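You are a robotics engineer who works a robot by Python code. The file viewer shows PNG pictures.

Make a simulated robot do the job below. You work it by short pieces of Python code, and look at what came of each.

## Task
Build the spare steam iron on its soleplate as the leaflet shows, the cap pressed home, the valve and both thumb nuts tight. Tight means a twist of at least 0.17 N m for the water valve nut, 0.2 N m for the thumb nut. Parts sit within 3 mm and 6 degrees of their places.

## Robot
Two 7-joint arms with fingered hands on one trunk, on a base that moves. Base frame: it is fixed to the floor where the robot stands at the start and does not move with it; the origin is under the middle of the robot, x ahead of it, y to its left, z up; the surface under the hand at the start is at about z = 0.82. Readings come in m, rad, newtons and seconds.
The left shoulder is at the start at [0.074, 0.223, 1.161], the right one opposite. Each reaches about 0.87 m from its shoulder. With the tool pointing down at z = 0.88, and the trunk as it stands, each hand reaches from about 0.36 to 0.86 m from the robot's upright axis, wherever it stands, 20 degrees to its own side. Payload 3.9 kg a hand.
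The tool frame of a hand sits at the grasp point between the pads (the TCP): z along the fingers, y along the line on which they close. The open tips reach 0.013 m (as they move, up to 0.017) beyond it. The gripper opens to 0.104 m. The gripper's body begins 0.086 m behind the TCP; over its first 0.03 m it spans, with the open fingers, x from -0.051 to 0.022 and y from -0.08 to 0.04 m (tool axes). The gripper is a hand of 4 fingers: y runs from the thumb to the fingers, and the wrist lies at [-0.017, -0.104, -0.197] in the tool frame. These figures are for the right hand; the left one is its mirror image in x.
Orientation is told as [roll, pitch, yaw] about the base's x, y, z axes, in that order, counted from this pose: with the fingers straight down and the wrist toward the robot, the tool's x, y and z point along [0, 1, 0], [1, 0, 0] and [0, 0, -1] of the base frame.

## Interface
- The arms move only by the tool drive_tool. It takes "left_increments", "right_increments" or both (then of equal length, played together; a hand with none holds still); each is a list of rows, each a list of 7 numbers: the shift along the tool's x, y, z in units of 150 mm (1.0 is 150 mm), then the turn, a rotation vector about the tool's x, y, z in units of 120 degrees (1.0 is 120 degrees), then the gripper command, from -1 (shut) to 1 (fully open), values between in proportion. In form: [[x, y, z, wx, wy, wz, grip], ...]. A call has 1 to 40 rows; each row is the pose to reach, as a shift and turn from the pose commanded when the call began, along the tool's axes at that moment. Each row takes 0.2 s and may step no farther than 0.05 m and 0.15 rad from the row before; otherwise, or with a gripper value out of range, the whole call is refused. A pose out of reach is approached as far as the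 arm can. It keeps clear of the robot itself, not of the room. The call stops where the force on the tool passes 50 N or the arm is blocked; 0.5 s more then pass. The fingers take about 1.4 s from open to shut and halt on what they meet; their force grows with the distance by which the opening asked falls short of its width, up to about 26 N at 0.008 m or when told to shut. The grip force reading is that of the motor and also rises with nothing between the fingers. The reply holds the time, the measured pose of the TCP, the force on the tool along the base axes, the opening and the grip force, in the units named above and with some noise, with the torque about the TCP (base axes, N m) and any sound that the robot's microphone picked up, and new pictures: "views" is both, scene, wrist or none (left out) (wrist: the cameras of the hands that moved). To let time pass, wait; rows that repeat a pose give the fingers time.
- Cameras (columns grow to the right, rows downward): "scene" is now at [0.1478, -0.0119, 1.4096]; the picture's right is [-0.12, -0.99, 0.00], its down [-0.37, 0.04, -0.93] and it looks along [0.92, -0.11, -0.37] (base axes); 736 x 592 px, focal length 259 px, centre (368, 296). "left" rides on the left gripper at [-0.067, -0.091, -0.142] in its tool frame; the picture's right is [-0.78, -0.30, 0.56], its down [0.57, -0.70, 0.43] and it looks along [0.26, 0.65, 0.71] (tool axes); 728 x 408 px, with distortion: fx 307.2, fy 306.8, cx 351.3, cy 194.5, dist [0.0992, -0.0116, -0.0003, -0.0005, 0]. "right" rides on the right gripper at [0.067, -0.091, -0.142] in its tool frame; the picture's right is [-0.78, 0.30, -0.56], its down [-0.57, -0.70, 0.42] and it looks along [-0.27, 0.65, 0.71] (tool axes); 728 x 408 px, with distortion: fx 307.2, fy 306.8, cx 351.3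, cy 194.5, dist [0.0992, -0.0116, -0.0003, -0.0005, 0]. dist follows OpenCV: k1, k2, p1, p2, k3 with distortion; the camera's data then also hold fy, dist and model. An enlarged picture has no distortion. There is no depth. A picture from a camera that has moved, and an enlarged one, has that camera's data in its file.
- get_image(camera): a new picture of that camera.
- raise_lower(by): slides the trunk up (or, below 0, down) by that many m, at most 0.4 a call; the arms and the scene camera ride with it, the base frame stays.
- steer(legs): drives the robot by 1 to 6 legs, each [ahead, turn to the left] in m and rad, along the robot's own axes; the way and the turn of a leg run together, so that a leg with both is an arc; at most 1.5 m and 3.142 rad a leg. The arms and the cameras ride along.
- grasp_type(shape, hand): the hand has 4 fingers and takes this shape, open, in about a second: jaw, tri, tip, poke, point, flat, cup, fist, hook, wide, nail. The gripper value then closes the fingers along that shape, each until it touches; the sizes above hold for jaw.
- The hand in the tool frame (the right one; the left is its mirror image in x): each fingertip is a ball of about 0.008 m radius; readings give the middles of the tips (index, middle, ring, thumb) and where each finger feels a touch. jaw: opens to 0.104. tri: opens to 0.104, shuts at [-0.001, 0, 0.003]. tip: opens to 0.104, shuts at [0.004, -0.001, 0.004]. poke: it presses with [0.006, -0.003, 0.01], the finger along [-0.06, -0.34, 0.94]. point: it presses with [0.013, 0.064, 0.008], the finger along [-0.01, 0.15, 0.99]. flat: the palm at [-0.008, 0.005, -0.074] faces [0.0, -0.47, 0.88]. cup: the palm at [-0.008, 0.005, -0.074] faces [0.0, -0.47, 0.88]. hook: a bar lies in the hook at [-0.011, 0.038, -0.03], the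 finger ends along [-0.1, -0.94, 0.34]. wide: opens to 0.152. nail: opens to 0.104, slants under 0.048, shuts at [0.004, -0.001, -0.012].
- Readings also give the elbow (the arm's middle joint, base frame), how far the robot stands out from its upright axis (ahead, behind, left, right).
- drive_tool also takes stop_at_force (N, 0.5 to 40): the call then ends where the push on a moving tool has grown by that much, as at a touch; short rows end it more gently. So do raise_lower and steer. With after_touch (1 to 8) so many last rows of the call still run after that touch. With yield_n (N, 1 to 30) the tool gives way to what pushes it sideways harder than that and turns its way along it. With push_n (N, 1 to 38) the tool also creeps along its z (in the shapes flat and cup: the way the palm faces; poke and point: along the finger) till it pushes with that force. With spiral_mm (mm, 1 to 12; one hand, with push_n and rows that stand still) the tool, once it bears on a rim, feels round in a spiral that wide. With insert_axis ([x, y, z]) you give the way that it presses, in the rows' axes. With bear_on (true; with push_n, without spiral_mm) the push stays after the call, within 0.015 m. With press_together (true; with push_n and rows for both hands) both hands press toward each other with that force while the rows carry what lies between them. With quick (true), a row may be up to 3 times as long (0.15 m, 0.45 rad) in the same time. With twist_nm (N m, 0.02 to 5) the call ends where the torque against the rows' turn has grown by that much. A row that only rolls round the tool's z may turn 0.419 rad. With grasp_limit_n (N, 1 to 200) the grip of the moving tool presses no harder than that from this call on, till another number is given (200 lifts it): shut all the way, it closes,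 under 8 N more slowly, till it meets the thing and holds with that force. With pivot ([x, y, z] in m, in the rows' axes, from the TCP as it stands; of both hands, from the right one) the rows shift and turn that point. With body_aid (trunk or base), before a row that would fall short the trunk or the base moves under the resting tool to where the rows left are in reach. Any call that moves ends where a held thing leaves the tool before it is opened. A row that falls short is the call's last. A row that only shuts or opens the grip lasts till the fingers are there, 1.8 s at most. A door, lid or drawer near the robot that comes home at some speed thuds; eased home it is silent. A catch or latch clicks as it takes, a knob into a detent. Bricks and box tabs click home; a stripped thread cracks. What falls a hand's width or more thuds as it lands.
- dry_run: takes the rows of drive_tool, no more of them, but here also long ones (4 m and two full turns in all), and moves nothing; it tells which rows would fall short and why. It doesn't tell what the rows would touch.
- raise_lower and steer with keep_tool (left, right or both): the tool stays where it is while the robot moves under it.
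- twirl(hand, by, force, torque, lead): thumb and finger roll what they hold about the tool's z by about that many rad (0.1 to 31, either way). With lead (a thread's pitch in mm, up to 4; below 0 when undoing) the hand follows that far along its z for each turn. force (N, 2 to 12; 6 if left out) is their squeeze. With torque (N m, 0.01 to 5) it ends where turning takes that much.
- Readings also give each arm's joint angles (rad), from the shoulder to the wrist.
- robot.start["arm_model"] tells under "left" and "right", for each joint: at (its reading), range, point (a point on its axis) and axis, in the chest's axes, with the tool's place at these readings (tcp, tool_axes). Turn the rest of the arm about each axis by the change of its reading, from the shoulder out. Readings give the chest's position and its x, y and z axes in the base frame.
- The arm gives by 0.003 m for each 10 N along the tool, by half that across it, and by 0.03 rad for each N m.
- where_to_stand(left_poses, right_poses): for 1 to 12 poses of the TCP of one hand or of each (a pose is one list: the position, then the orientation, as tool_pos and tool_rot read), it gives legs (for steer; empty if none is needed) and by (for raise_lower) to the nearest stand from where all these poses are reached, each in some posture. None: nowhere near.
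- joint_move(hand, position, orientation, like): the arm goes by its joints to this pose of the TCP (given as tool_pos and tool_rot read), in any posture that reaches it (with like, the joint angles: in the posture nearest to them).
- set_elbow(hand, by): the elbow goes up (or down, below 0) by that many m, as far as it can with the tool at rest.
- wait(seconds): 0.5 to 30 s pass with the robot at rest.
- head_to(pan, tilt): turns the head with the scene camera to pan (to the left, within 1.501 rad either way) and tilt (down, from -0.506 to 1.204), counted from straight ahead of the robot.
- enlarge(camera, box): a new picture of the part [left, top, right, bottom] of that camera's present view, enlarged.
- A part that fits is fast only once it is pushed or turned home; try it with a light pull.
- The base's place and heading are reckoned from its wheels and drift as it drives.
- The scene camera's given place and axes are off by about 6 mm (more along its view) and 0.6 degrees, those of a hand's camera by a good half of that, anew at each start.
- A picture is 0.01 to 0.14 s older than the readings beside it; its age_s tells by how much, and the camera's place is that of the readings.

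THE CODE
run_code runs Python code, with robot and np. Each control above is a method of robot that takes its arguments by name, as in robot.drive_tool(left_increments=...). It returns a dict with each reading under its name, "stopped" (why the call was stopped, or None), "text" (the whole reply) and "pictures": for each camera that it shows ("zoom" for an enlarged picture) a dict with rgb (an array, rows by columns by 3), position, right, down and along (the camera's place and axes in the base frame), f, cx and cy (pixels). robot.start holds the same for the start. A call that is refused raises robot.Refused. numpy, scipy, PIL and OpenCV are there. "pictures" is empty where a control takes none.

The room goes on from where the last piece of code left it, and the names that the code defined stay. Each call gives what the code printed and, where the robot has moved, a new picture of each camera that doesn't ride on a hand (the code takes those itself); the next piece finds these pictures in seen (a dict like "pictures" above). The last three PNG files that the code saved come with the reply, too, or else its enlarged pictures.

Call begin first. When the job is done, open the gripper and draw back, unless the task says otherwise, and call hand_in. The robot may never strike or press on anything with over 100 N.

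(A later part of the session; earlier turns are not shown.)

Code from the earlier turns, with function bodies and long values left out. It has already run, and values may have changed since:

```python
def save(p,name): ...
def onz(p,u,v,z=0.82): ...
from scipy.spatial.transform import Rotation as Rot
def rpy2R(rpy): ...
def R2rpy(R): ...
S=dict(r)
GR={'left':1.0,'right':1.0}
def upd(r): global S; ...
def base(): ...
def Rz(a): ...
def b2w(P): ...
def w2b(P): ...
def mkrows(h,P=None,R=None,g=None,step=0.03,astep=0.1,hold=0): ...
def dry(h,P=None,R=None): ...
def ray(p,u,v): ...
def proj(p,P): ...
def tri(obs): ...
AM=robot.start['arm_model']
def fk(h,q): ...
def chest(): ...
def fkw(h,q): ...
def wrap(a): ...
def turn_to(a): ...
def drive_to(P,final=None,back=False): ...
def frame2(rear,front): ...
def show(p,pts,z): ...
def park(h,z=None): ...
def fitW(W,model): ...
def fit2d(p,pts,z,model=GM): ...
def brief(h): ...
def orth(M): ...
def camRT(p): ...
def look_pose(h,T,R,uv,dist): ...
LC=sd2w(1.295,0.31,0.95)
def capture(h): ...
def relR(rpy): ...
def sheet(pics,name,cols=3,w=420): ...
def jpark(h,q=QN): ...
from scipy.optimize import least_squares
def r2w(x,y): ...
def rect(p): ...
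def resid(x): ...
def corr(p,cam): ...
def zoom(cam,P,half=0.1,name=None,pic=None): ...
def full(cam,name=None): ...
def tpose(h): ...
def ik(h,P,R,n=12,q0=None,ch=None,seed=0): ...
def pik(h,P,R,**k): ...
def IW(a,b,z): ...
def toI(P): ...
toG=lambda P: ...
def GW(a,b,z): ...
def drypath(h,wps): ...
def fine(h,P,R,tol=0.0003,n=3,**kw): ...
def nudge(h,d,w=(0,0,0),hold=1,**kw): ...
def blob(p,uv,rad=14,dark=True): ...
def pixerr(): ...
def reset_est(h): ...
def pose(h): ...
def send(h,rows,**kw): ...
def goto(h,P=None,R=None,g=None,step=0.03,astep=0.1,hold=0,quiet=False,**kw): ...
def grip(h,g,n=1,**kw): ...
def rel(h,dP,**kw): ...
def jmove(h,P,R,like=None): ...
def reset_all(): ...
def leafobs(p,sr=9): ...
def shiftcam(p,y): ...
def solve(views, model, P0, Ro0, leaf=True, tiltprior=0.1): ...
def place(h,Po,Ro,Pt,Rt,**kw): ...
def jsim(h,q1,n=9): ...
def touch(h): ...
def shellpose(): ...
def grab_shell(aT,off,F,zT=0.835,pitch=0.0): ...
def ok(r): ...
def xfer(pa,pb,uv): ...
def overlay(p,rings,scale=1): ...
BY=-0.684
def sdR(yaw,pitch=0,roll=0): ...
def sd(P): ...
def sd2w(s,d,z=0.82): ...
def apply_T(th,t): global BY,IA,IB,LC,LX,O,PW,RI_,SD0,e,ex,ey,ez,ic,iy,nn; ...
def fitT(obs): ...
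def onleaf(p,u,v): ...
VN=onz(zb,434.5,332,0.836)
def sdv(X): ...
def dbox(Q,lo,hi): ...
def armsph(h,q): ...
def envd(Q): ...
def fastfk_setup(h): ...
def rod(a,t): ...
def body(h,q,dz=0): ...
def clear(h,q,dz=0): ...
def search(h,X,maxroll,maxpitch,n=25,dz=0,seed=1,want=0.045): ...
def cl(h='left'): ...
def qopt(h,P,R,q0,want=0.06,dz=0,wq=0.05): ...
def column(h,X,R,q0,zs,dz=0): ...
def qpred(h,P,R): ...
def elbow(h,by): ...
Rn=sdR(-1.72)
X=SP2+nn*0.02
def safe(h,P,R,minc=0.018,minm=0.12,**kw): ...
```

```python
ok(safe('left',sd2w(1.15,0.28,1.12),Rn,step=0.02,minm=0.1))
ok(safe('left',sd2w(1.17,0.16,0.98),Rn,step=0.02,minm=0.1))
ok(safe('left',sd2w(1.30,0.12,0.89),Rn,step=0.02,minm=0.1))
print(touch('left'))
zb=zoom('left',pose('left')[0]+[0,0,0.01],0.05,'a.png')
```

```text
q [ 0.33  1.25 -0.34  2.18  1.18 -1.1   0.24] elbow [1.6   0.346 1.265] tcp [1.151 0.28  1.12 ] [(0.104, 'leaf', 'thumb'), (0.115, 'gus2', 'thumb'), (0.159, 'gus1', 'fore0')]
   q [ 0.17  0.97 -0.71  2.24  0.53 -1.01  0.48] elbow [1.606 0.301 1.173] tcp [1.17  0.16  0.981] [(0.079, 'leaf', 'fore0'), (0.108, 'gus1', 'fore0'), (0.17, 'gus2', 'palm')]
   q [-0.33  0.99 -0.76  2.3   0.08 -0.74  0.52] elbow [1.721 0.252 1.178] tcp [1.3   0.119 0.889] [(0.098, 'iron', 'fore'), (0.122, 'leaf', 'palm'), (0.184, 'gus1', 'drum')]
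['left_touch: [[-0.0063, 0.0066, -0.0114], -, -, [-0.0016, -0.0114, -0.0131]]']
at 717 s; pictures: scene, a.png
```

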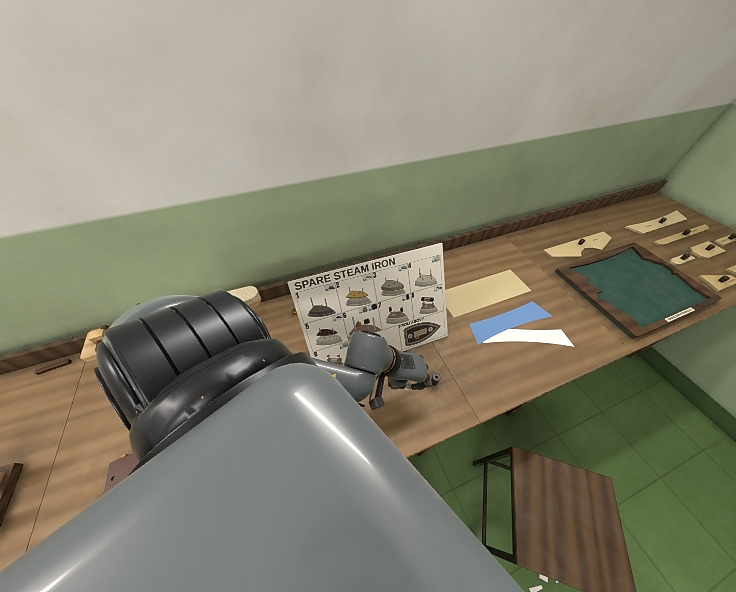

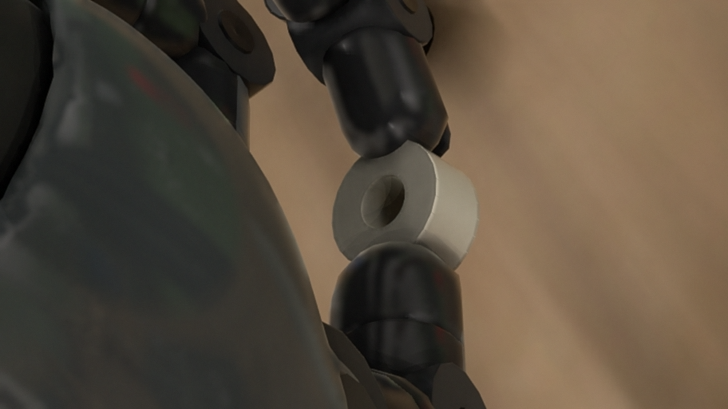

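```python
ok(safe('left',sd2w(1.30,0.12,0.835),Rn,step=0.012))
safe('left',sd2w(1.30,0.12,0.81),Rn,step=0.003,stop_at_force=2.5); brief('left')
grip('left',-0.42,2)
ok(safe('left',sd2w(1.30,0.12,0.90),Rn))
zb=zoom('left',sd2w(1.30,0.115,0.83),0.06,'a.png')
def search2(h,X,maxroll,maxpitch,qc,spread,n=14,want=0.045,dz=0):
    lim=np.array(AM[h]['range']); rng=np.random.default_rng(2); res=[]
    def f(q):
        p,R,pts,Xs,r,nm=body(h,q,dz); d=np.min([v for v in envd(sdv(Xs)).values()],0)-r; mg=np.minimum(q-lim[:,0],lim[:,1]-q)
        return np.r_[(p-X)*300,max(0,abs(R[2,0])-np.sin(maxroll))*50,max(0,abs(R[2,1])-np.sin(maxpitch))*50,np.maximum(0,want-d)*20,np.maximum(0,0.45-mg)*2,max(0,q[1]-1.45)*2]
    for i in range(n):
        q0=np.array(qc)+rng.uniform(-1,1,7)*spread
        s_=least_squares(f,np.clip(q0,lim[:,0]+0.02,lim[:,1]-0.02),bounds=(lim[:,0],lim[:,1]),max_nfev=50); p,R,pts,*_=body(h,s_.x,dz)
        if np.linalg.norm(p-X)<0.002 and not any(np.abs(s_.x-o[1]).max()<0.3 for o in res): res.append((s_.cost,s_.x,R,pts))
    res.sort(key=lambda o:o[0])
    for c,q,R,pts in res[:6]: print('  cost %.2f'%c,q.round(2),'rpy',R2rpy(Rz(-BY)@R).round(2),'elbow',sd(pts[3]),clear(h,q,dz))
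    return res
rv=search2('left',np.array([VN[0],VN[1],0.834]),0.4,0.15,[-0.4,1.2,-0.3,1.6,1.2,-0.2,-0.5],np.array([0.4,0.3,0.6,0.3,1.4,0.8,1.3]))
```

```text
q [-0.32  0.89 -0.79  2.11  0.03 -0.63  0.5 ] elbow [1.717 0.233 1.156] tcp [1.3   0.12  0.835] [(0.058, 'iron', 'fore'), (0.092, 'leaf', 'palm'), (0.179, 'gus1', 'drum')]
left t 721.0 pos [1.2976 0.6227 0.8152] rot [-0.001  0.001 -2.395] F [-0.5, 0.0, 1.3] T [-0.01, 0.01, -0.01] w 0.0116 gf 4.7 stop stopped in row 9 (left hand): the force on the tool changed by as much as was asked; the c
   > left_touch: [[-0.005, 0.0054, -0.01], -, -, [-0.0029, -0.0114, -0.0133]]
   q [-0.3   0.87 -0.81  2.05  0.   -0.59  0.51] elbow [1.713 0.226 1.148] tcp [1.301 0.121 0.815] [(0.045, 'iron', 'fore'), (0.082, 'leaf', 'palm'), (0.181, 'gus1', 'drum')]
left t 721.0 pos [1.2976 0.6227 0.8152] rot [-0.001  0.001 -2.395] F [-0.5, 0.0, 1.3] T [-0.01, 0.01, -0.01] w 0.0116 gf 4.7 stop stopped in row 9 (left hand): the force on the tool changed by as much as was asked; the c
   > left_touch: [[-0.005, 0.0054, -0.01], -, -, [-0.0029, -0.0114, -0.0133]]
left t 722.6 pos [1.2986 0.6225 0.8161] rot [-0.001  0.003 -2.395] F [0.0, 0.4, 0.7] T [0.01, 0.02, 0.0] w 0.0313 gf 0.0 stop 
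   > left_mean force: [0.0, -0.02, 0.57]
   q [-0.33  1.02 -0.74  2.34  0.09 -0.76  0.54] elbow [1.721 0.256 1.184] tcp [1.3   0.12  0.901] [(0.107, 'iron', 'fore'), (0.125, 'leaf', 'palm'), (0.185, 'gus1', 'drum')]
  cost 0.26 [-0.78  0.61  0.11  1.65 -0.32 -0.2   0.68] rpy [ 0.41 -0.15 -1.02] elbow [1.801 0.127 1.171] [(0.027, 'board', 'palm'), (0.028, 'leaf', 'cam'), (0.072, 'gus1', 'palm')]
  cost 0.28 [-0.79  0.7   0.07  1.6  -0.55 -0.18  0.99] rpy [ 0.41 -0.14 -1.02] elbow [1.807 0.146 1.186] [(0.027, 'board', 'palm'), (0.028, 'leaf', 'cam'), (0.072, 'gus1', 'palm')]
  cost 0.30 [-0.76  1.29 -0.35  1.54 -1.11 -0.44  2.21] rpy [ 0.41 -0.15 -1.  ] elbow [1.779 0.265 1.287] [(0.025, 'leaf', 'cam'), (0.028, 'board', 'palm'), (0.072, 'gus1', 'palm')]
  cost 0.39 [-0.81  0.98 -0.07  1.66 -0.15 -0.23  0.74] rpy [ 0.4   0.03 -1.17] elbow [1.806 0.205 1.235] [(0.022, 'board', 'flange'), (0.034, 'leaf', 'drum'), (0.067, 'gus1', 'palm')]
  cost 1.73 [-0.45  1.58 -0.45  1.54  2.42 -0.33 -1.32] rpy [ 0.07  0.15 -1.54] elbow [1.715 0.32  1.334] [(0.002, 'board', 'flange'), (0.04, 'leaf', 'fore'), (0.049, 'rail', 'palm')]
  cost 2.36 [-0.83  1.14  0.    1.74  2.84  0.48 -0.76] rpy [-0.41 -0.15  0.02] elbow [1.798 0.238 1.27 ] [(0.001, 'board', 'palm'), (0.012, 'leaf', 'cam'), (0.042, 'rail', 'index')]
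at 724 s; pictures: scene, a.png
```

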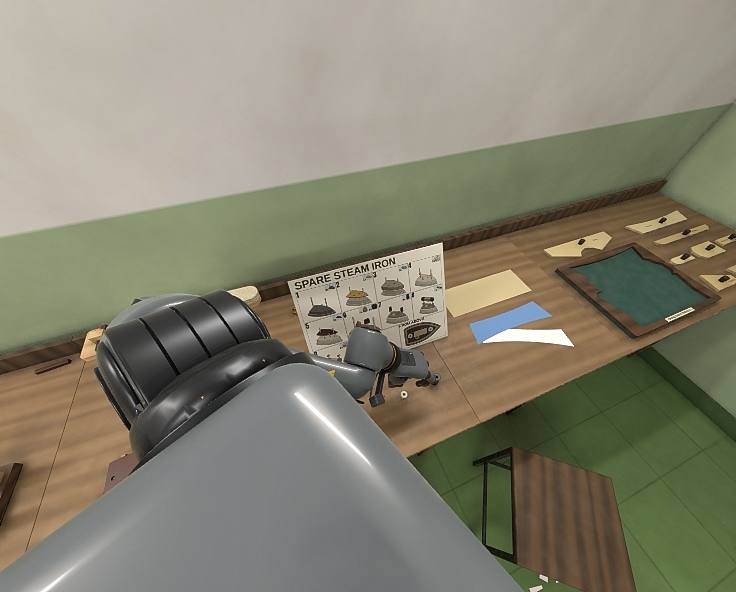

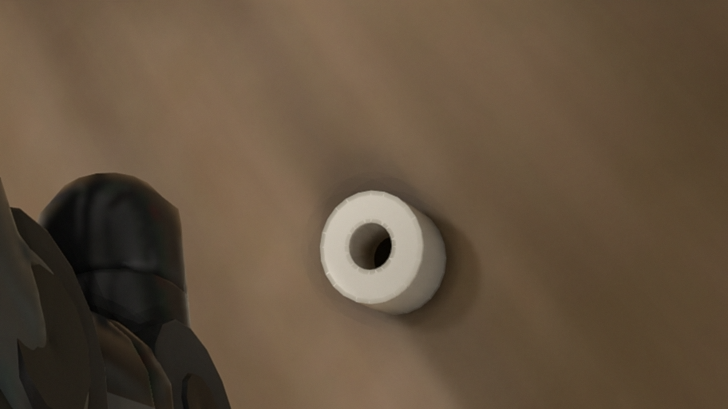

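```python
_envd2=envd
def envd(Q):
    o=_envd2(Q); o['post2']=dbox(Q,[1.6,0.262,0.8],[1.63,0.295,0.86]); o['table']=np.where(Q[:,1]>-0.03,Q[:,2]-0.82+0.02,1); return o
rv=search2('left',np.array([VN[0],VN[1],0.834]),0.7,0.1,[-0.7,0.7,0,1.65,-0.3,-0.3,0.6],np.array([0.3,0.3,0.5,0.3,0.8,0.5,0.8]),n=8,want=0.055)
```

```text
cost 0.50 [-0.78  0.62  0.12  1.56 -0.74 -0.03  0.62] rpy [ 0.7   0.   -1.41] elbow [1.803 0.128 1.173] [(0.033, 'table', 'index'), (0.035, 'post2', 'cam'), (0.038, 'board', 'flange')]
  cost 0.52 [-0.79  0.61  0.1   1.63 -0.36 -0.1   0.22] rpy [ 0.7   0.01 -1.41] elbow [1.802 0.125 1.171] [(0.032, 'table', 'index'), (0.036, 'post2', 'cam'), (0.038, 'board', 'flange')]
at 724 s; pictures: none, as the robot has not moved
```

```python
import inspect
p=full('scene','s.png'); p2=full('left','l.png')
brief('left')
```

```text
left t 724.2 pos [1.2965 0.6216 0.901 ] rot [-0.001  0.003 -2.395] F [0.9, 0.5, 0.0] T [0.03, -0.01, 0.0] w 0.0307 gf 0.0 stop
at 724 s; pictures: s.png, l.png
```

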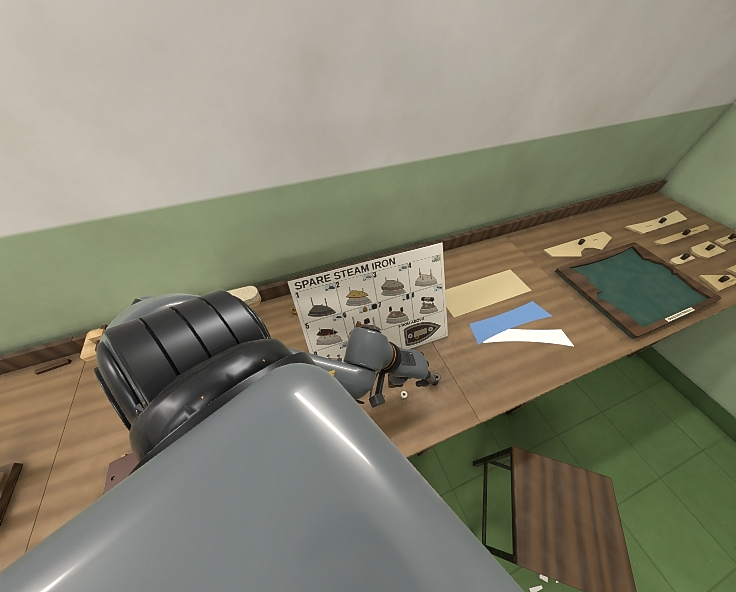

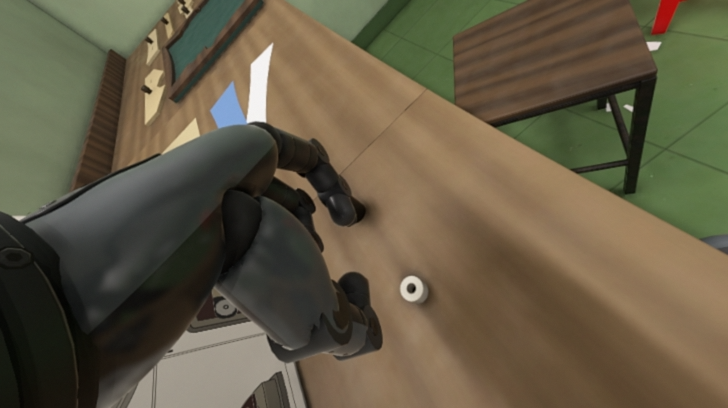

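```python
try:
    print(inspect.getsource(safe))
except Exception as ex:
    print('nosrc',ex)
import dis
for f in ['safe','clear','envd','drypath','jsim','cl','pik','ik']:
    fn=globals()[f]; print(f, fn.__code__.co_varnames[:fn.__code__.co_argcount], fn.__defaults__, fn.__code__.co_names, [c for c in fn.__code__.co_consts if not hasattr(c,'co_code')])
print(sd(VN), cl('left'))
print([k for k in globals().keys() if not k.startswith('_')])
```

```text
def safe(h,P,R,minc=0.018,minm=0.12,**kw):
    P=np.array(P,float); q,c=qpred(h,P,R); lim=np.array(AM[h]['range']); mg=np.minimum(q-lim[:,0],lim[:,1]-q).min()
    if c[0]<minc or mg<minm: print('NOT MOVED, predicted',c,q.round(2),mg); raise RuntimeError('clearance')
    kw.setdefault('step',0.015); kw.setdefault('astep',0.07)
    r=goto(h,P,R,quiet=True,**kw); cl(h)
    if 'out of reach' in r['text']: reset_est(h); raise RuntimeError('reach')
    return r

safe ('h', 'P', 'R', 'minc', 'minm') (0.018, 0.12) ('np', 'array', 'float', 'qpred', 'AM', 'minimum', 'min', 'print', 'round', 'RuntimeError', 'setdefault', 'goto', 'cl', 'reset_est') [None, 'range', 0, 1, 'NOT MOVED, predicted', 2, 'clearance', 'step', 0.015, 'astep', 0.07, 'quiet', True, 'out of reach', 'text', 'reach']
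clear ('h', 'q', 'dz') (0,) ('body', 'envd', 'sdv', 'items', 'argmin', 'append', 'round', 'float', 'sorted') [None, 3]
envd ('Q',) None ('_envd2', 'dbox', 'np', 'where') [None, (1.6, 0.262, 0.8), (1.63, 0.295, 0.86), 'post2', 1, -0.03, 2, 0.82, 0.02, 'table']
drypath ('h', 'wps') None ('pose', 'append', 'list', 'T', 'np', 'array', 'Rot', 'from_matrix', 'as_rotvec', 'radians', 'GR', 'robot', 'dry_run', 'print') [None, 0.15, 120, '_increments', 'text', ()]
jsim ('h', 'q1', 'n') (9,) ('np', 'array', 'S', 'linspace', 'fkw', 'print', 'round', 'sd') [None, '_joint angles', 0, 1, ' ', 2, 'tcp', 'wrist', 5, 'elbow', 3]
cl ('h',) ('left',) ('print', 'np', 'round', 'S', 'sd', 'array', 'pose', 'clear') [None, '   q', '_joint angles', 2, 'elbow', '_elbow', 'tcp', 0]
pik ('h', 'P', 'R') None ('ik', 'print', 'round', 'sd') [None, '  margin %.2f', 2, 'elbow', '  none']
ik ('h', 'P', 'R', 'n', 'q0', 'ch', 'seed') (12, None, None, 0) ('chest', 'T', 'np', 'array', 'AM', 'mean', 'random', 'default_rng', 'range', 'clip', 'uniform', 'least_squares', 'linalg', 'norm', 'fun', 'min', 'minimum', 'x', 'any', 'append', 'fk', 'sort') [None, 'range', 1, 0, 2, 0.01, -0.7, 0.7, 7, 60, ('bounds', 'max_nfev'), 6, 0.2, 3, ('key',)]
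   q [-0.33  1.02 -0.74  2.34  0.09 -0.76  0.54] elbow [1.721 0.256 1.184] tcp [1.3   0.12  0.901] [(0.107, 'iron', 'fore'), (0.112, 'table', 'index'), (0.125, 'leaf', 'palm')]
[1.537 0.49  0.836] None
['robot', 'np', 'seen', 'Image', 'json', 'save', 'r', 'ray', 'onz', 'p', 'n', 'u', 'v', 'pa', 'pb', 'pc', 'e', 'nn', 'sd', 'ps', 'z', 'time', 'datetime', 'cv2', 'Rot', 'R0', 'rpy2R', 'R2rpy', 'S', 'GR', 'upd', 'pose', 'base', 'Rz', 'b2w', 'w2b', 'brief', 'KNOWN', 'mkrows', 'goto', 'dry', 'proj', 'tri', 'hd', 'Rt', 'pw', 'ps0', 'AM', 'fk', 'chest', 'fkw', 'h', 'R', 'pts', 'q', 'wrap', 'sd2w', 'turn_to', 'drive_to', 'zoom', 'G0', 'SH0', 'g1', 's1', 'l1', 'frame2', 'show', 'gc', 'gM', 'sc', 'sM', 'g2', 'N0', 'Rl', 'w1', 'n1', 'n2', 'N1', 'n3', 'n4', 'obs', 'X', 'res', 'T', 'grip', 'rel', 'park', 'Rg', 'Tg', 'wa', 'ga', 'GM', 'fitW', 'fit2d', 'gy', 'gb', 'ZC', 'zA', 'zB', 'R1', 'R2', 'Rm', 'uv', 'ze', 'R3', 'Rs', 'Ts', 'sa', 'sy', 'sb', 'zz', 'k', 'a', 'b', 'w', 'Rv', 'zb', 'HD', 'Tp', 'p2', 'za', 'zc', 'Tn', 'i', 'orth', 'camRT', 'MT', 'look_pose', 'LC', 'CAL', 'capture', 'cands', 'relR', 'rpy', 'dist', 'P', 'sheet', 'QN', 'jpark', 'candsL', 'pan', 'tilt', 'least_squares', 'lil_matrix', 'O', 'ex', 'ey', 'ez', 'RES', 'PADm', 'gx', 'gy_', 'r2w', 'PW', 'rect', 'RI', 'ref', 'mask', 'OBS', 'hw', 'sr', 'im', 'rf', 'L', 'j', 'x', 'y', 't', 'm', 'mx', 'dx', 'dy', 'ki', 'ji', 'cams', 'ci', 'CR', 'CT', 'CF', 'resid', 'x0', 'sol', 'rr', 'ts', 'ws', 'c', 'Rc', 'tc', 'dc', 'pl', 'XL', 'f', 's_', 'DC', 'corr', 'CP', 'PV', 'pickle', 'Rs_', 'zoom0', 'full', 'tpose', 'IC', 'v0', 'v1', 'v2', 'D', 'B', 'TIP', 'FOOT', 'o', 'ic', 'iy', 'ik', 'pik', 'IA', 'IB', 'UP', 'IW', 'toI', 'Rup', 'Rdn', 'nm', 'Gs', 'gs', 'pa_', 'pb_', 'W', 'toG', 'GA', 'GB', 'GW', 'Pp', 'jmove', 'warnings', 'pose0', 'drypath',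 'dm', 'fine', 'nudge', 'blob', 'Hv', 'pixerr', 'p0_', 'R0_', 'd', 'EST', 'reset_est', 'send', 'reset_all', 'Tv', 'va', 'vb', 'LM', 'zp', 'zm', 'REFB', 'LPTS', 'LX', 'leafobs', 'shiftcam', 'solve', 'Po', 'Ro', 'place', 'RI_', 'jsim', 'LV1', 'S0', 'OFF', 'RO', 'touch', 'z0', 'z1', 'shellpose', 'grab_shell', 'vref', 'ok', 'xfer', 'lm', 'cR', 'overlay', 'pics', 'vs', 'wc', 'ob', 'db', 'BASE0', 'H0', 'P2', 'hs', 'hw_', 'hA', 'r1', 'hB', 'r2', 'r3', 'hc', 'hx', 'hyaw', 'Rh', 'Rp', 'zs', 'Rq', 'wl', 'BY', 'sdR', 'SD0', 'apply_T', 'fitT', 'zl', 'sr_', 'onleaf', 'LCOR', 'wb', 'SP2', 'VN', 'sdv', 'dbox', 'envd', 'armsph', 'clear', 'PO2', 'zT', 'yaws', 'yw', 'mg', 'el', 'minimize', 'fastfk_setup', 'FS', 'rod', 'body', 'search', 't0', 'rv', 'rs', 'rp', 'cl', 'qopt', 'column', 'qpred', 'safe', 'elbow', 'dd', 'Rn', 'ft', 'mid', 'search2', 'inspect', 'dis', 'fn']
at 724 s; pictures: none, as the robot has not moved
```

```python
fn=qpred; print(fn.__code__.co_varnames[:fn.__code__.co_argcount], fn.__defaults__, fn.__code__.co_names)
fn=qopt; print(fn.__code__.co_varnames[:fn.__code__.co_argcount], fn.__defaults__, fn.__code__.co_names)
fn=body; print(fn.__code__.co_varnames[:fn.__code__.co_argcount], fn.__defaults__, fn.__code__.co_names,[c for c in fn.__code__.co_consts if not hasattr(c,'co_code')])
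fn=_envd2; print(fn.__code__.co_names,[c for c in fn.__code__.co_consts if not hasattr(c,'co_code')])
for Rg_ in (sdR(-1.41,0,0.7),sdR(-1.02,-0.15,0.41)):
    print('---')
    for w_ in [(1.40,0.12,0.97),(1.5,0.2,0.98),(1.56,0.30,0.97),(1.56,0.40,0.93),(1.55,0.45,0.90),(1.54,0.48,0.87),(1.537,0.49,0.835)]:
        q,c=qpred('left',sd2w(*w_),Rg_); print(w_,q.round(2),c)
```

```text
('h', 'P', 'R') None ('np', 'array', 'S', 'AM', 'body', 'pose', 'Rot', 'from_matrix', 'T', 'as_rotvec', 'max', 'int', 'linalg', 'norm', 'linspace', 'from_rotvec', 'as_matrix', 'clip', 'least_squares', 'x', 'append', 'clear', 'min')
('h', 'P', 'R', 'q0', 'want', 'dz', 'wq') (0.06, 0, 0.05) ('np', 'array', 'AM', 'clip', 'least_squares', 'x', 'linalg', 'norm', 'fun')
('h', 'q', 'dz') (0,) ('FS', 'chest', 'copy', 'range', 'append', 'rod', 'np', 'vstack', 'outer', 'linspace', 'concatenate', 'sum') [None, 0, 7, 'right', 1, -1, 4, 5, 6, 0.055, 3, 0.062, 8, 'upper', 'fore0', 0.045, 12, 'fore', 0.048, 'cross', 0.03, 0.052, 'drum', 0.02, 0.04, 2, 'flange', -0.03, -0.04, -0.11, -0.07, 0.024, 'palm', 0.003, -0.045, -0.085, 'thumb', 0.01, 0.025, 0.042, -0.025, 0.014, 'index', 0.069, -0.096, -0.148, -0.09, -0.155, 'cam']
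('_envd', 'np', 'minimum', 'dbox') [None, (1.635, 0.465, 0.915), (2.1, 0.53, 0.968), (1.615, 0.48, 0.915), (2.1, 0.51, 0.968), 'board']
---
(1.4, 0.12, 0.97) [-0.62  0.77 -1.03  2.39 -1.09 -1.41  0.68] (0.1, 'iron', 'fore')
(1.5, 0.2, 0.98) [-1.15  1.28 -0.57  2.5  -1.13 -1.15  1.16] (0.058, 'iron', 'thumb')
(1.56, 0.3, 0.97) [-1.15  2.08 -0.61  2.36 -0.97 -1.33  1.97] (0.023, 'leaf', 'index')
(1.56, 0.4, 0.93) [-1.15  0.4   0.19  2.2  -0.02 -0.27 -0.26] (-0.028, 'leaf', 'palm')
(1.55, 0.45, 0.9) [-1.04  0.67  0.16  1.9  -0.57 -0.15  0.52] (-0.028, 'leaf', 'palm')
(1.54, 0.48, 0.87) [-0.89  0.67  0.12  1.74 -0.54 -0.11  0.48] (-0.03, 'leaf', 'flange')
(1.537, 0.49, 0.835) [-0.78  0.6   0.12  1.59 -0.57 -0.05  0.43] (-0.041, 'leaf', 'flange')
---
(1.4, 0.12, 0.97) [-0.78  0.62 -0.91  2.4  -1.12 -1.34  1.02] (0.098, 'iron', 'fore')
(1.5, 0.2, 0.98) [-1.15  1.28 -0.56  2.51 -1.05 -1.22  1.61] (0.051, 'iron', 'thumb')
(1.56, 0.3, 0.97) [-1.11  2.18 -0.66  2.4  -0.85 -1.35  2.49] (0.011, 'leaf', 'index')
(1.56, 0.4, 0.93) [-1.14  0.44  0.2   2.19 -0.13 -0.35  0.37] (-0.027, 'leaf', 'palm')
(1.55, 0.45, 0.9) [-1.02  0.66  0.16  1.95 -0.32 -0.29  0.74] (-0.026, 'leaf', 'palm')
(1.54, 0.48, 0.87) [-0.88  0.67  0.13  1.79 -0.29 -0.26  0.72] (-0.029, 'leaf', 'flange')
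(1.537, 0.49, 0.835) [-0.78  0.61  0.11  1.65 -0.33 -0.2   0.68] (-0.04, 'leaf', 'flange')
at 724 s; pictures: none, as the robot has not moved
```

```python
def chainq(h,wps,q0=None,n=5,verbose=True):
    q=np.array(S[h+'_joint angles']) if q0 is None else np.array(q0)
    lim=np.array(AM[h]['range'])
    P0,R0_=pose(h) if q0 is None else (None,None)
    if q0 is not None:
        o=fkw(h,q); P0,R0_=o[0],o[1]
    out=[]
    for P,R in wps:
        P=np.array(P); rv=Rot.from_matrix(R0_.T@R).as_rotvec(); worst=(9,)
        for t in np.linspace(0,1,n+1)[1:]:
            Pt=P0+(P-P0)*t; Rt=R0_@Rot.from_rotvec(rv*t).as_matrix(); qp=q.copy()
            def f(x):
                o=fkw(h,x); return np.r_[(o[0]-Pt)*10,Rot.from_matrix(Rt.T@o[1]).as_rotvec()*2,(x-qp)*0.02]
            q=least_squares(f,np.clip(qp,lim[:,0]+1e-3,lim[:,1]-1e-3),bounds=(lim[:,0],lim[:,1])).x
            c=clear(h,q)
            if c[0][0]<worst[0]: worst=c[0]
        mg=np.minimum(q-lim[:,0],lim[:,1]-q).min()
        if verbose: print(sd(P).round(3),q.round(2),'mg %.2f'%mg,worst,c[:3])
        P0,R0_=P,R; out.append(q.copy())
    return out
o=fkw('left',np.array(S['left_joint angles'])); print([np.shape(x) for x in o])
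Ra=sdR(-1.41,0,0.7)
qs=chainq('left',[(sd2w(1.40,0.12,0.95),sdR(-1.6,0,0.3)),(sd2w(1.50,0.2,0.96),sdR(-1.5,0,0.5)),(sd2w(1.57,0.28,0.93),Ra),(sd2w(1.57,0.36,0.91),Ra),(sd2w(1.56,0.44,0.88),Ra),(sd2w(1.54,0.485,0.86),Ra),(sd2w(1.537,0.49,0.835),Ra)])
print(np.array(AM['left']['range']).round(2))
```

```text
[(3,), (3, 3), (7, 3)]
[1.4  0.12 0.95] [-0.91  0.9  -0.66  2.51 -0.66 -0.81  0.62] mg 0.00 (0.097, 'iron', 'thumb') [(0.097, 'iron', 'thumb'), (0.154, 'table', 'index'), (0.168, 'leaf', 'palm')]
[1.5  0.2  0.96] [-1.15  1.68 -0.51  2.48 -1.04 -1.04  1.57] mg 0.00 (0.052, 'iron', 'thumb') [(0.056, 'iron', 'thumb'), (0.108, 'leaf', 'index'), (0.149, 'post2', 'thumb')]
[1.57 0.28 0.93] [-1.15  1.66 -0.57  2.23 -1.13 -1.16  1.73] mg 0.00 (0.019, 'iron', 'cam') [(0.019, 'iron', 'cam'), (0.02, 'leaf', 'index'), (0.082, 'post2', 'thumb')]
[1.57 0.36 0.91] [-1.1   1.76 -0.5   2.05 -1.09 -1.01  1.93] mg 0.05 (-0.011, 'leaf', 'index') [(-0.007, 'leaf', 'palm'), (0.067, 'post2', 'thumb'), (0.068, 'iron', 'cam')]
[1.56 0.44 0.88] [-0.91  1.64 -0.5   1.79 -1.16 -0.75  2.03] mg 0.24 (-0.004, 'leaf', 'palm') [(0.042, 'leaf', 'flange'), (0.047, 'board', 'thumb'), (0.065, 'gus1', 'index')]
[1.54  0.485 0.86 ] [-0.74  1.53 -0.53  1.61 -1.23 -0.58  2.05] mg 0.42 (0.031, 'board', 'thumb') [(0.031, 'board', 'thumb'), (0.036, 'leaf', 'drum'), (0.054, 'post2', 'cam')]
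[1.537 0.49  0.835] [-0.64  1.43 -0.57  1.52 -1.3  -0.53  2.05] mg 0.51 (0.024, 'board', 'cross') [(0.024, 'board', 'cross'), (0.034, 'table', 'index'), (0.035, 'post2', 'cam')]
[[-1.15  2.97]
 [-0.4   2.57]
 [-2.57  2.57]
 [ 0.03  2.51]
 [-2.86  2.86]
 [-2.01  2.01]
 [-3.    3.  ]]
at 724 s; pictures: none, as the robot has not moved
```

```python
def chainq(h,wps,dz=0,n=5,verbose=True,q0=None,P0=None,R0_=None):
    q=np.array(S[h+'_joint angles']) if q0 is None else np.array(q0)
    lim=np.array(AM[h]['range']); D_=np.array([0,0,dz])
    o=fkw(h,q); P0,R0_=o[0]+D_,o[1]
    out=[];W_=9
    for P,R in wps:
        P=np.array(P); rv=Rot.from_matrix(R0_.T@R).as_rotvec(); worst=(9,)
        for t in np.linspace(0,1,n+1)[1:]:
            Pt=P0+(P-P0)*t; Rt=R0_@Rot.from_rotvec(rv*t).as_matrix(); qp=q.copy()
            def f(x):
                o=fkw(h,x); return np.r_[(o[0]+D_-Pt)*10,Rot.from_matrix(Rt.T@o[1]).as_rotvec()*2,(x-qp)*0.02]
            q=least_squares(f,np.clip(qp,lim[:,0]+1e-3,lim[:,1]-1e-3),bounds=(lim[:,0],lim[:,1])).x
            c=clear(h,q,dz)
            if c[0][0]<worst[0]: worst=c[0]
        mg=np.minimum(q-lim[:,0],lim[:,1]-q).min()
        if verbose: print(sd(P).round(3),q.round(2),'mg %.2f'%mg,worst,c[:3])
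        P0,R0_=P,R; out.append(q.copy())
    return out
for dz in (0.06,0.12):
    print(dz)
    qs=chainq('left',[(sd2w(1.40,0.14,0.97),sdR(-1.6,0,0.2)),(sd2w(1.50,0.22,0.97),sdR(-1.5,0,0.3)),(sd2w(1.60,0.30,0.95),sdR(-1.41,0,0.4)),(sd2w(1.60,0.38,0.92),sdR(-1.41,0,0.55)),(sd2w(1.585,0.43,0.88),Ra),(sd2w(1.55,0.48,0.86),Ra),(sd2w(1.537,0.49,0.835),Ra)],dz=dz)
print(S['chest_position'] if 'chest_position' in S else [k for k in S])
```

```text
0.06
[1.4  0.14 0.97] [-0.86  0.98 -0.57  2.42 -0.46 -0.68  0.66] mg 0.09 (0.107, 'iron', 'thumb') [(0.107, 'iron', 'thumb'), (0.155, 'leaf', 'palm'), (0.179, 'table', 'index')]
[1.5  0.22 0.97] [-1.15  1.63 -0.37  2.28 -1.08 -0.68  1.84] mg 0.00 (0.078, 'iron', 'thumb') [(0.086, 'iron', 'thumb'), (0.091, 'leaf', 'palm'), (0.139, 'gus1', 'palm')]
[1.6  0.3  0.95] [-1.15  1.82 -0.54  2.03 -1.3  -0.89  2.32] mg 0.00 (0.027, 'leaf', 'index') [(0.027, 'leaf', 'index'), (0.093, 'iron', 'cam'), (0.104, 'post2', 'index')]
[1.6  0.38 0.92] [-0.99  1.64 -0.55  1.8  -1.33 -0.76  2.24] mg 0.16 (0.016, 'leaf', 'index') [(0.026, 'leaf', 'palm'), (0.088, 'board', 'palm'), (0.091, 'post2', 'thumb')]
[1.585 0.43  0.88 ] [-0.77  1.39 -0.6   1.58 -1.36 -0.69  2.05] mg 0.38 (0.027, 'leaf', 'palm') [(0.048, 'board', 'thumb'), (0.052, 'leaf', 'palm'), (0.072, 'post2', 'cam')]
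[1.55 0.48 0.86] [-0.58  1.32 -0.63  1.41 -1.42 -0.54  2.1 ] mg 0.57 (0.028, 'board', 'thumb') [(0.028, 'board', 'thumb'), (0.044, 'leaf', 'drum'), (0.053, 'post2', 'cam')]
[1.537 0.49  0.835] [-0.47  1.24 -0.67  1.29 -1.49 -0.49  2.14] mg 0.68 (0.023, 'board', 'cross') [(0.023, 'board', 'cross'), (0.034, 'table', 'index'), (0.035, 'post2', 'cam')]
0.12
[1.4  0.14 0.97] [-0.79  0.84 -0.61  2.21 -0.52 -0.57  0.66] mg 0.31 (0.107, 'iron', 'thumb') [(0.107, 'iron', 'thumb'), (0.155, 'leaf', 'palm'), (0.179, 'table', 'index')]
[1.5  0.22 0.97] [-1.15  0.72 -0.25  2.13 -0.69 -0.24  0.73] mg 0.00 (0.078, 'iron', 'thumb') [(0.086, 'iron', 'thumb'), (0.091, 'leaf', 'palm'), (0.139, 'gus1', 'palm')]
[1.6  0.3  0.95] [-1.15  1.28 -0.29  1.82 -1.61 -0.49  2.22] mg 0.00 (0.027, 'leaf', 'index') [(0.027, 'leaf', 'index'), (0.093, 'iron', 'cam'), (0.104, 'post2', 'index')]
[1.6  0.38 0.92] [-0.95  1.21 -0.34  1.59 -1.67 -0.47  2.22] mg 0.20 (0.016, 'leaf', 'index') [(0.026, 'leaf', 'palm'), (0.088, 'board', 'palm'), (0.091, 'post2', 'thumb')]
[1.585 0.43  0.88 ] [-0.72  1.05 -0.4   1.34 -1.74 -0.48  2.13] mg 0.43 (0.027, 'leaf', 'palm') [(0.048, 'board', 'thumb'), (0.052, 'leaf', 'palm'), (0.072, 'post2', 'cam')]
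[1.55 0.48 0.86] [-0.5   1.04 -0.48  1.15 -1.82 -0.41  2.26] mg 0.65 (0.028, 'board', 'thumb') [(0.028, 'board', 'thumb'), (0.044, 'leaf', 'drum'), (0.053, 'post2', 'cam')]
[1.537 0.49  0.835] [-0.38  1.   -0.56  1.01 -1.9  -0.41  2.35] mg 0.65 (0.022, 'board', 'cross') [(0.022, 'board', 'cross'), (0.034, 'table', 'index'), (0.035, 'post2', 'cam')]
['stopped', 'text', 'time', 'left_tool_pos', 'left_tool_rot', 'left_ft_force', 'left_torque', 'left_grip_width', 'left_finger_force', 'left_shape', 'left_fingertips', 'left_joint angles', 'left_elbow', 'right_tool_pos', 'right_tool_rot', 'right_ft_force', 'right_torque', 'right_grip_width', 'right_finger_force', 'right_shape', 'right_fingertips', 'right_joint angles', 'right_elbow', "left joints allow a turn about the tool's z of", 'trunk travel left (down, up)', 'robot x, y, heading', 'stands out', 'chest position', 'chest axes', 'head pan, tilt', 'pictures']
at 724 s; pictures: none, as the robot has not moved
```

```python
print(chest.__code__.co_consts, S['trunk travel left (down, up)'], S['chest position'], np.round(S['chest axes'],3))
import contextlib
@contextlib.contextmanager
def virt(turn=0,dz=0,shift=(0,0,0)):
    cp,ca=S['chest position'],S['chest axes']; b=base(); c=np.array([b[0],b[1],0]); Rr=Rz(turn)
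    S['chest position']=list(c+Rr@(np.array(cp)-c)+np.array([0,0,dz])+np.array(shift)); S['chest axes']=[list(Rr@np.array(a_)) for a_ in ca]
    try: yield
    finally: S['chest position'],S['chest axes']=cp,ca
for turn in (0.35,0.6):
  with virt(turn,0.04):
    print(turn, sd(fkw('left',np.array(S['left_joint angles']))[0]))
    qs=chainq('left',[(sd2w(1.47,0.20,0.99),sdR(-1.3,0,0.2)),(sd2w(1.55,0.25,0.98),sdR(-1.3,0,0.3)),(sd2w(1.61,0.30,0.95),sdR(-1.3,0,0.4)),(sd2w(1.61,0.38,0.92),sdR(-1.41,0,0.55)),(sd2w(1.585,0.43,0.88),Ra),(sd2w(1.55,0.48,0.86),Ra),(sd2w(1.537,0.49,0.835),Ra)],dz=0)
```

```text
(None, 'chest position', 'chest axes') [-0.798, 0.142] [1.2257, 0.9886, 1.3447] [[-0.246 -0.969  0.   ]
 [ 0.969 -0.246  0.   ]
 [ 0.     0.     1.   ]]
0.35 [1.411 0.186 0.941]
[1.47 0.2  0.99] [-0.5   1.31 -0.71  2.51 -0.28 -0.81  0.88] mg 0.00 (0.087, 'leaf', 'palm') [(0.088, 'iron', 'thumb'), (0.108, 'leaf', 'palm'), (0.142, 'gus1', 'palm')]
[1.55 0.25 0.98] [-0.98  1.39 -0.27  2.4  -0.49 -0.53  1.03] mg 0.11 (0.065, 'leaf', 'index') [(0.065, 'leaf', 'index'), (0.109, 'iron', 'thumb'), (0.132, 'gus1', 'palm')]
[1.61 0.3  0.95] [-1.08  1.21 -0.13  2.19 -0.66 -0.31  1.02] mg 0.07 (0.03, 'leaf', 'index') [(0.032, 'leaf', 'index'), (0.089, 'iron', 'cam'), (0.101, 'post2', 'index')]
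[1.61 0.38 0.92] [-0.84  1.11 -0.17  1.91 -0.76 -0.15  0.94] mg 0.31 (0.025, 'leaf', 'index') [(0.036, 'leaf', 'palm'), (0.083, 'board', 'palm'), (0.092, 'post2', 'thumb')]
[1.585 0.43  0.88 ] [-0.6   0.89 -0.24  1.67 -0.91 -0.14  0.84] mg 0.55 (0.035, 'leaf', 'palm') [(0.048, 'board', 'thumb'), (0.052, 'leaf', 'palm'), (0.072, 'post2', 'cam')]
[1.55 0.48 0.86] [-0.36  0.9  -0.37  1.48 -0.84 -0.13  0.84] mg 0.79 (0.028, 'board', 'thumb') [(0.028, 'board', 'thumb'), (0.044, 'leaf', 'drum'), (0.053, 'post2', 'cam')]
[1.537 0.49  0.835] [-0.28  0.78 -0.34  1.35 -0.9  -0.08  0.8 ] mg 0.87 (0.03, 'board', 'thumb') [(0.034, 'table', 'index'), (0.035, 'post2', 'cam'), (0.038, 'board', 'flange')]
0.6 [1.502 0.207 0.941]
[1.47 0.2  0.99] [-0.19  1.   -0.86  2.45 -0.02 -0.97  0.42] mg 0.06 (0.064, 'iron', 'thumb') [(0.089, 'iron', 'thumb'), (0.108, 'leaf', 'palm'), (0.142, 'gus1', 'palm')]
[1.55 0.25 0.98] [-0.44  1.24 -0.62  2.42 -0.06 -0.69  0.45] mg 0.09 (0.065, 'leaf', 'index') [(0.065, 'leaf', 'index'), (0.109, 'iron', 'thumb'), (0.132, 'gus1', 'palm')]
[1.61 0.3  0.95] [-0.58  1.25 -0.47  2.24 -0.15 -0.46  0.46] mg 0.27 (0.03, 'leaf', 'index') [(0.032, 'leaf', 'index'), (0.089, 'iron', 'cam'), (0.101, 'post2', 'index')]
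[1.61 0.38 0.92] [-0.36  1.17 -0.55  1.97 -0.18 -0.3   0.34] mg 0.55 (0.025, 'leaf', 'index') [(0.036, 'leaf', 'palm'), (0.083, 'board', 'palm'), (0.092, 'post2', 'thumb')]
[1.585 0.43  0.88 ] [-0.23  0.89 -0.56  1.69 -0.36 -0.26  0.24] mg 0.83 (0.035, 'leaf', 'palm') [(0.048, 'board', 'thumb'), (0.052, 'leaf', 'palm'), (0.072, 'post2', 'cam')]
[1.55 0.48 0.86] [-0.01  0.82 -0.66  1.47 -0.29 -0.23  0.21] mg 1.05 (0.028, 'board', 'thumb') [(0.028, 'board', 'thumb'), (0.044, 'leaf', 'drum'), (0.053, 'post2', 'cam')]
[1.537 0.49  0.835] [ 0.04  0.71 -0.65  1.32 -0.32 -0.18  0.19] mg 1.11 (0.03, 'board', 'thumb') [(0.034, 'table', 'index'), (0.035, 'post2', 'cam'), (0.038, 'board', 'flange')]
at 724 s; pictures: none, as the robot has not moved
```

```python
r=robot.raise_lower(by=0.10); upd(r); print(r['stopped'])
r=robot.grasp_type(shape='tip',hand='left'); upd(r); GR['left']=1.0; reset_all()
grip('left',-0.1,2,grasp_limit_n=12)
print(cl('left'))
r=robot.steer(legs=[[0,0.45]]); upd(r); print(r['stopped']); reset_all(); print(base(), sd(np.r_[base()[:2],0]))
r=robot.head_to(pan=0.6,tilt=0.9); upd(r)
cl('left'); p=full('scene','s.png'); p2=full('left','l.png')
```

```text
None
left t 728.8 pos [1.296  0.6214 1.0003] rot [-0.001  0.003 -2.395] F [0.5, -0.7, -0.1] T [0.0, 0.03, -0.03] w 0.0464 gf 0.1 stop 
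   > left_mean force: [0.1, 0.07, -0.05]
   q [-0.33  1.02 -0.74  2.33  0.09 -0.76  0.55] elbow [1.72  0.26  1.283] tcp [1.299 0.12  1.   ] [(0.174, 'leaf', 'palm'), (0.2, 'iron', 'fore'), (0.211, 'gus1', 'drum')]
None
None
[ 1.2266  0.9924 -1.373 ] [ 1.545 -0.166  0.   ]
   q [-0.33  1.02 -0.74  2.33  0.09 -0.74  0.55] elbow [1.886 0.138 1.282] tcp [1.444 0.197 1.   ] [(0.102, 'leaf', 'palm'), (0.11, 'iron', 'thumb'), (0.129, 'gus1', 'palm')]
at 732 s; pictures: scene, s.png, l.png
```

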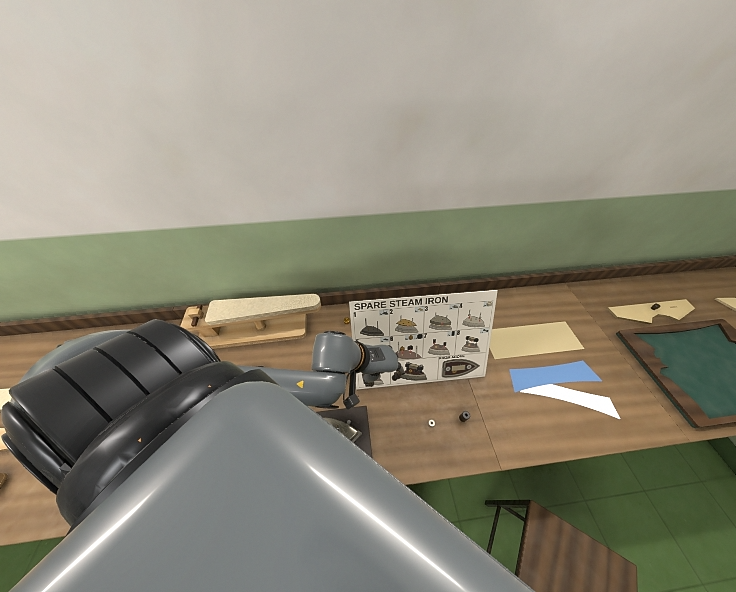

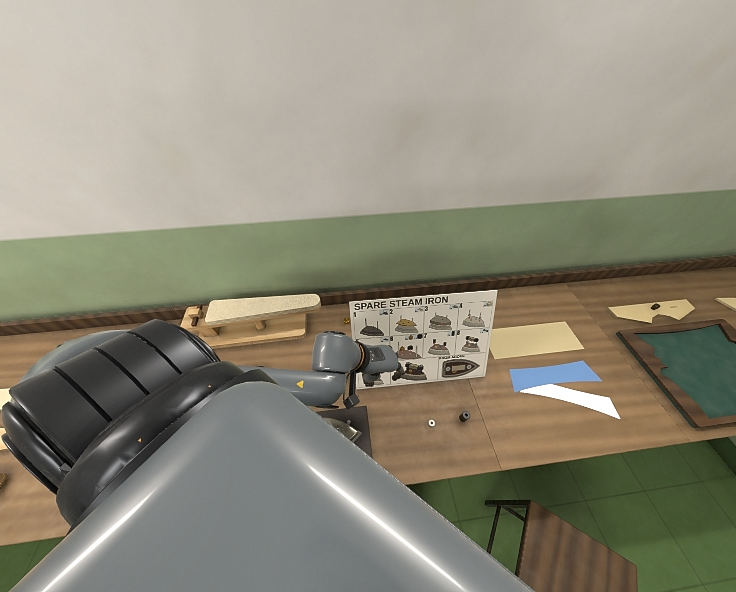

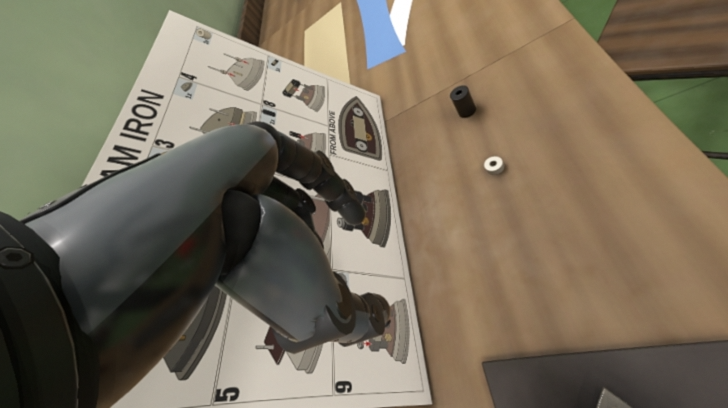

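```python
vn_sd=sd(VN).copy()
zl=zoom('scene',LC,0.27,'zl.png')
for sr_ in (30,9): 
    ob=leafobs(zl,sr_); print(len(ob)); fitT([(zl,X,uv) for X,uv in ob])
reset_all(); VN=sd2w(*vn_sd)
print(sd(np.r_[base()[:2],0]),BY)
Ra=sdR(-1.41,0,0.7)
zv=zoom('scene',VN,0.08,'zv.png'); print(proj(zv,VN))
qs=chainq('left',[(sd2w(1.55,0.25,0.99),sdR(-1.3,0,0.3)),(sd2w(1.61,0.30,0.95),sdR(-1.3,0,0.4)),(sd2w(1.61,0.38,0.92),sdR(-1.41,0,0.55)),(sd2w(1.585,0.43,0.88),Ra),(sd2w(1.55,0.48,0.86),Ra),(sd2w(1.537,0.49,0.835),Ra)],dz=0)
```

```text
119
n 119 dtheta -0.0029 shift mm [-1.5 -0.5] rms 0.11
118
n 118 dtheta -0.0001 shift mm [-0. -0.] rms 0.1
[ 1.545 -0.166  0.   ] -0.677982936360039
[409.31494357 304.33345191]
[1.55 0.25 0.99] [-0.71  1.09 -0.49  2.28 -0.27 -0.54  0.54] mg 0.24 (0.07, 'leaf', 'index') [(0.07, 'leaf', 'index'), (0.113, 'iron', 'thumb'), (0.131, 'gus1', 'palm')]
[1.61 0.3  0.95] [-0.78  1.   -0.36  2.05 -0.38 -0.31  0.52] mg 0.38 (0.031, 'leaf', 'index') [(0.032, 'leaf', 'index'), (0.089, 'iron', 'cam'), (0.101, 'post2', 'index')]
[1.61 0.38 0.92] [-0.58  0.93 -0.37  1.76 -0.43 -0.15  0.42] mg 0.58 (0.025, 'leaf', 'index') [(0.036, 'leaf', 'palm'), (0.083, 'board', 'palm'), (0.092, 'post2', 'thumb')]
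[1.585 0.43  0.88 ] [-0.41  0.62 -0.29  1.47 -0.6  -0.06  0.26] mg 0.74 (0.035, 'leaf', 'palm') [(0.048, 'board', 'thumb'), (0.052, 'leaf', 'palm'), (0.072, 'post2', 'cam')]
[1.55 0.48 0.86] [-0.19  0.59 -0.35  1.24 -0.56 -0.04  0.25] mg 0.96 (0.028, 'board', 'thumb') [(0.028, 'board', 'thumb'), (0.044, 'leaf', 'drum'), (0.053, 'post2', 'cam')]
[1.537 0.49  0.835] [-0.11  0.48 -0.29  1.08 -0.59  0.03  0.17] mg 0.88 (0.03, 'board', 'thumb') [(0.034, 'table', 'index'), (0.035, 'post2', 'cam'), (0.038, 'board', 'flange')]
at 732 s; pictures: zl.png, zv.png
```

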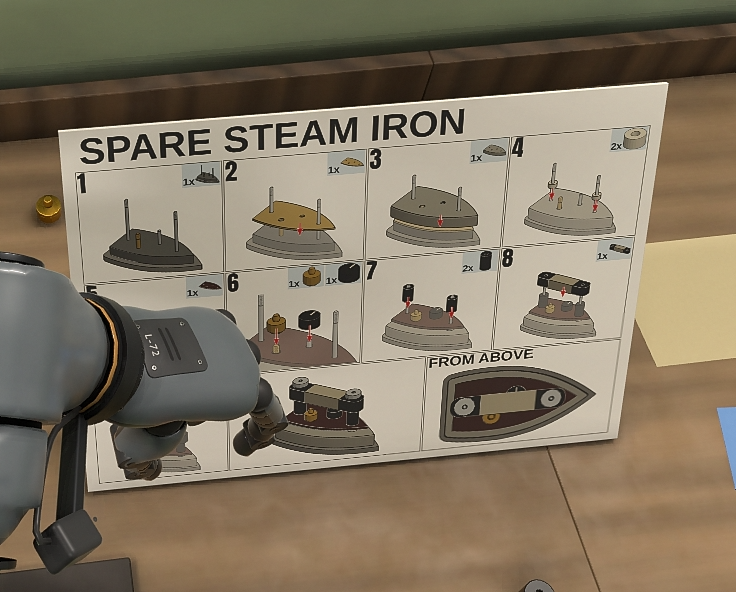

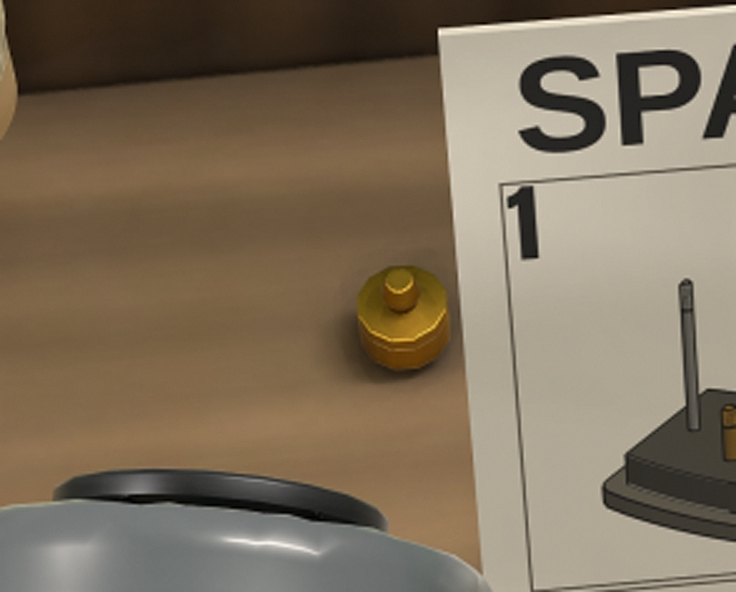

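```python
for zt in (0.832,0.835,0.838): print(zt, sd(onz(zv,402,303,zt)).round(4), np.linalg.norm(onz(zv,357,303,zt)-onz(zv,447,303,zt)).round(4))
print('front bottom',sd(onz(zv,406,370,0.82)).round(4))
ok(safe('left',sd2w(1.55,0.25,0.99),sdR(-1.3,0,0.3)))
ok(safe('left',sd2w(1.612,0.30,0.95),sdR(-1.3,0,0.4)))
ok(safe('left',sd2w(1.612,0.38,0.92),sdR(-1.41,0,0.55),stop_at_force=6))
p=full('scene','s.png'); p2=full('left','l.png')
```

```text
0.832 [1.539 0.493 0.832] 0.0225
0.835 [1.539 0.491 0.835] 0.0224
0.838 [1.539 0.489 0.838] 0.0223
front bottom [1.539 0.481 0.82 ]
   q [-0.7   1.09 -0.5   2.28 -0.27 -0.55  0.55] elbow [1.936 0.086 1.338] tcp [1.55  0.25  0.991] [(0.071, 'leaf', 'index'), (0.112, 'iron', 'thumb'), (0.132, 'gus1', 'palm')]
   q [-0.78  0.99 -0.36  2.04 -0.38 -0.31  0.52] elbow [1.936 0.053 1.33 ] tcp [1.612 0.3   0.95 ] [(0.032, 'leaf', 'index'), (0.088, 'iron', 'cam'), (0.101, 'post2', 'index')]
   q [-0.57  0.93 -0.37  1.76 -0.43 -0.14  0.42] elbow [1.909 0.081 1.29 ] tcp [1.612 0.38  0.92 ] [(0.036, 'leaf', 'palm'), (0.083, 'board', 'palm'), (0.091, 'post2', 'thumb')]
at 739 s; pictures: scene, s.png, l.png
```

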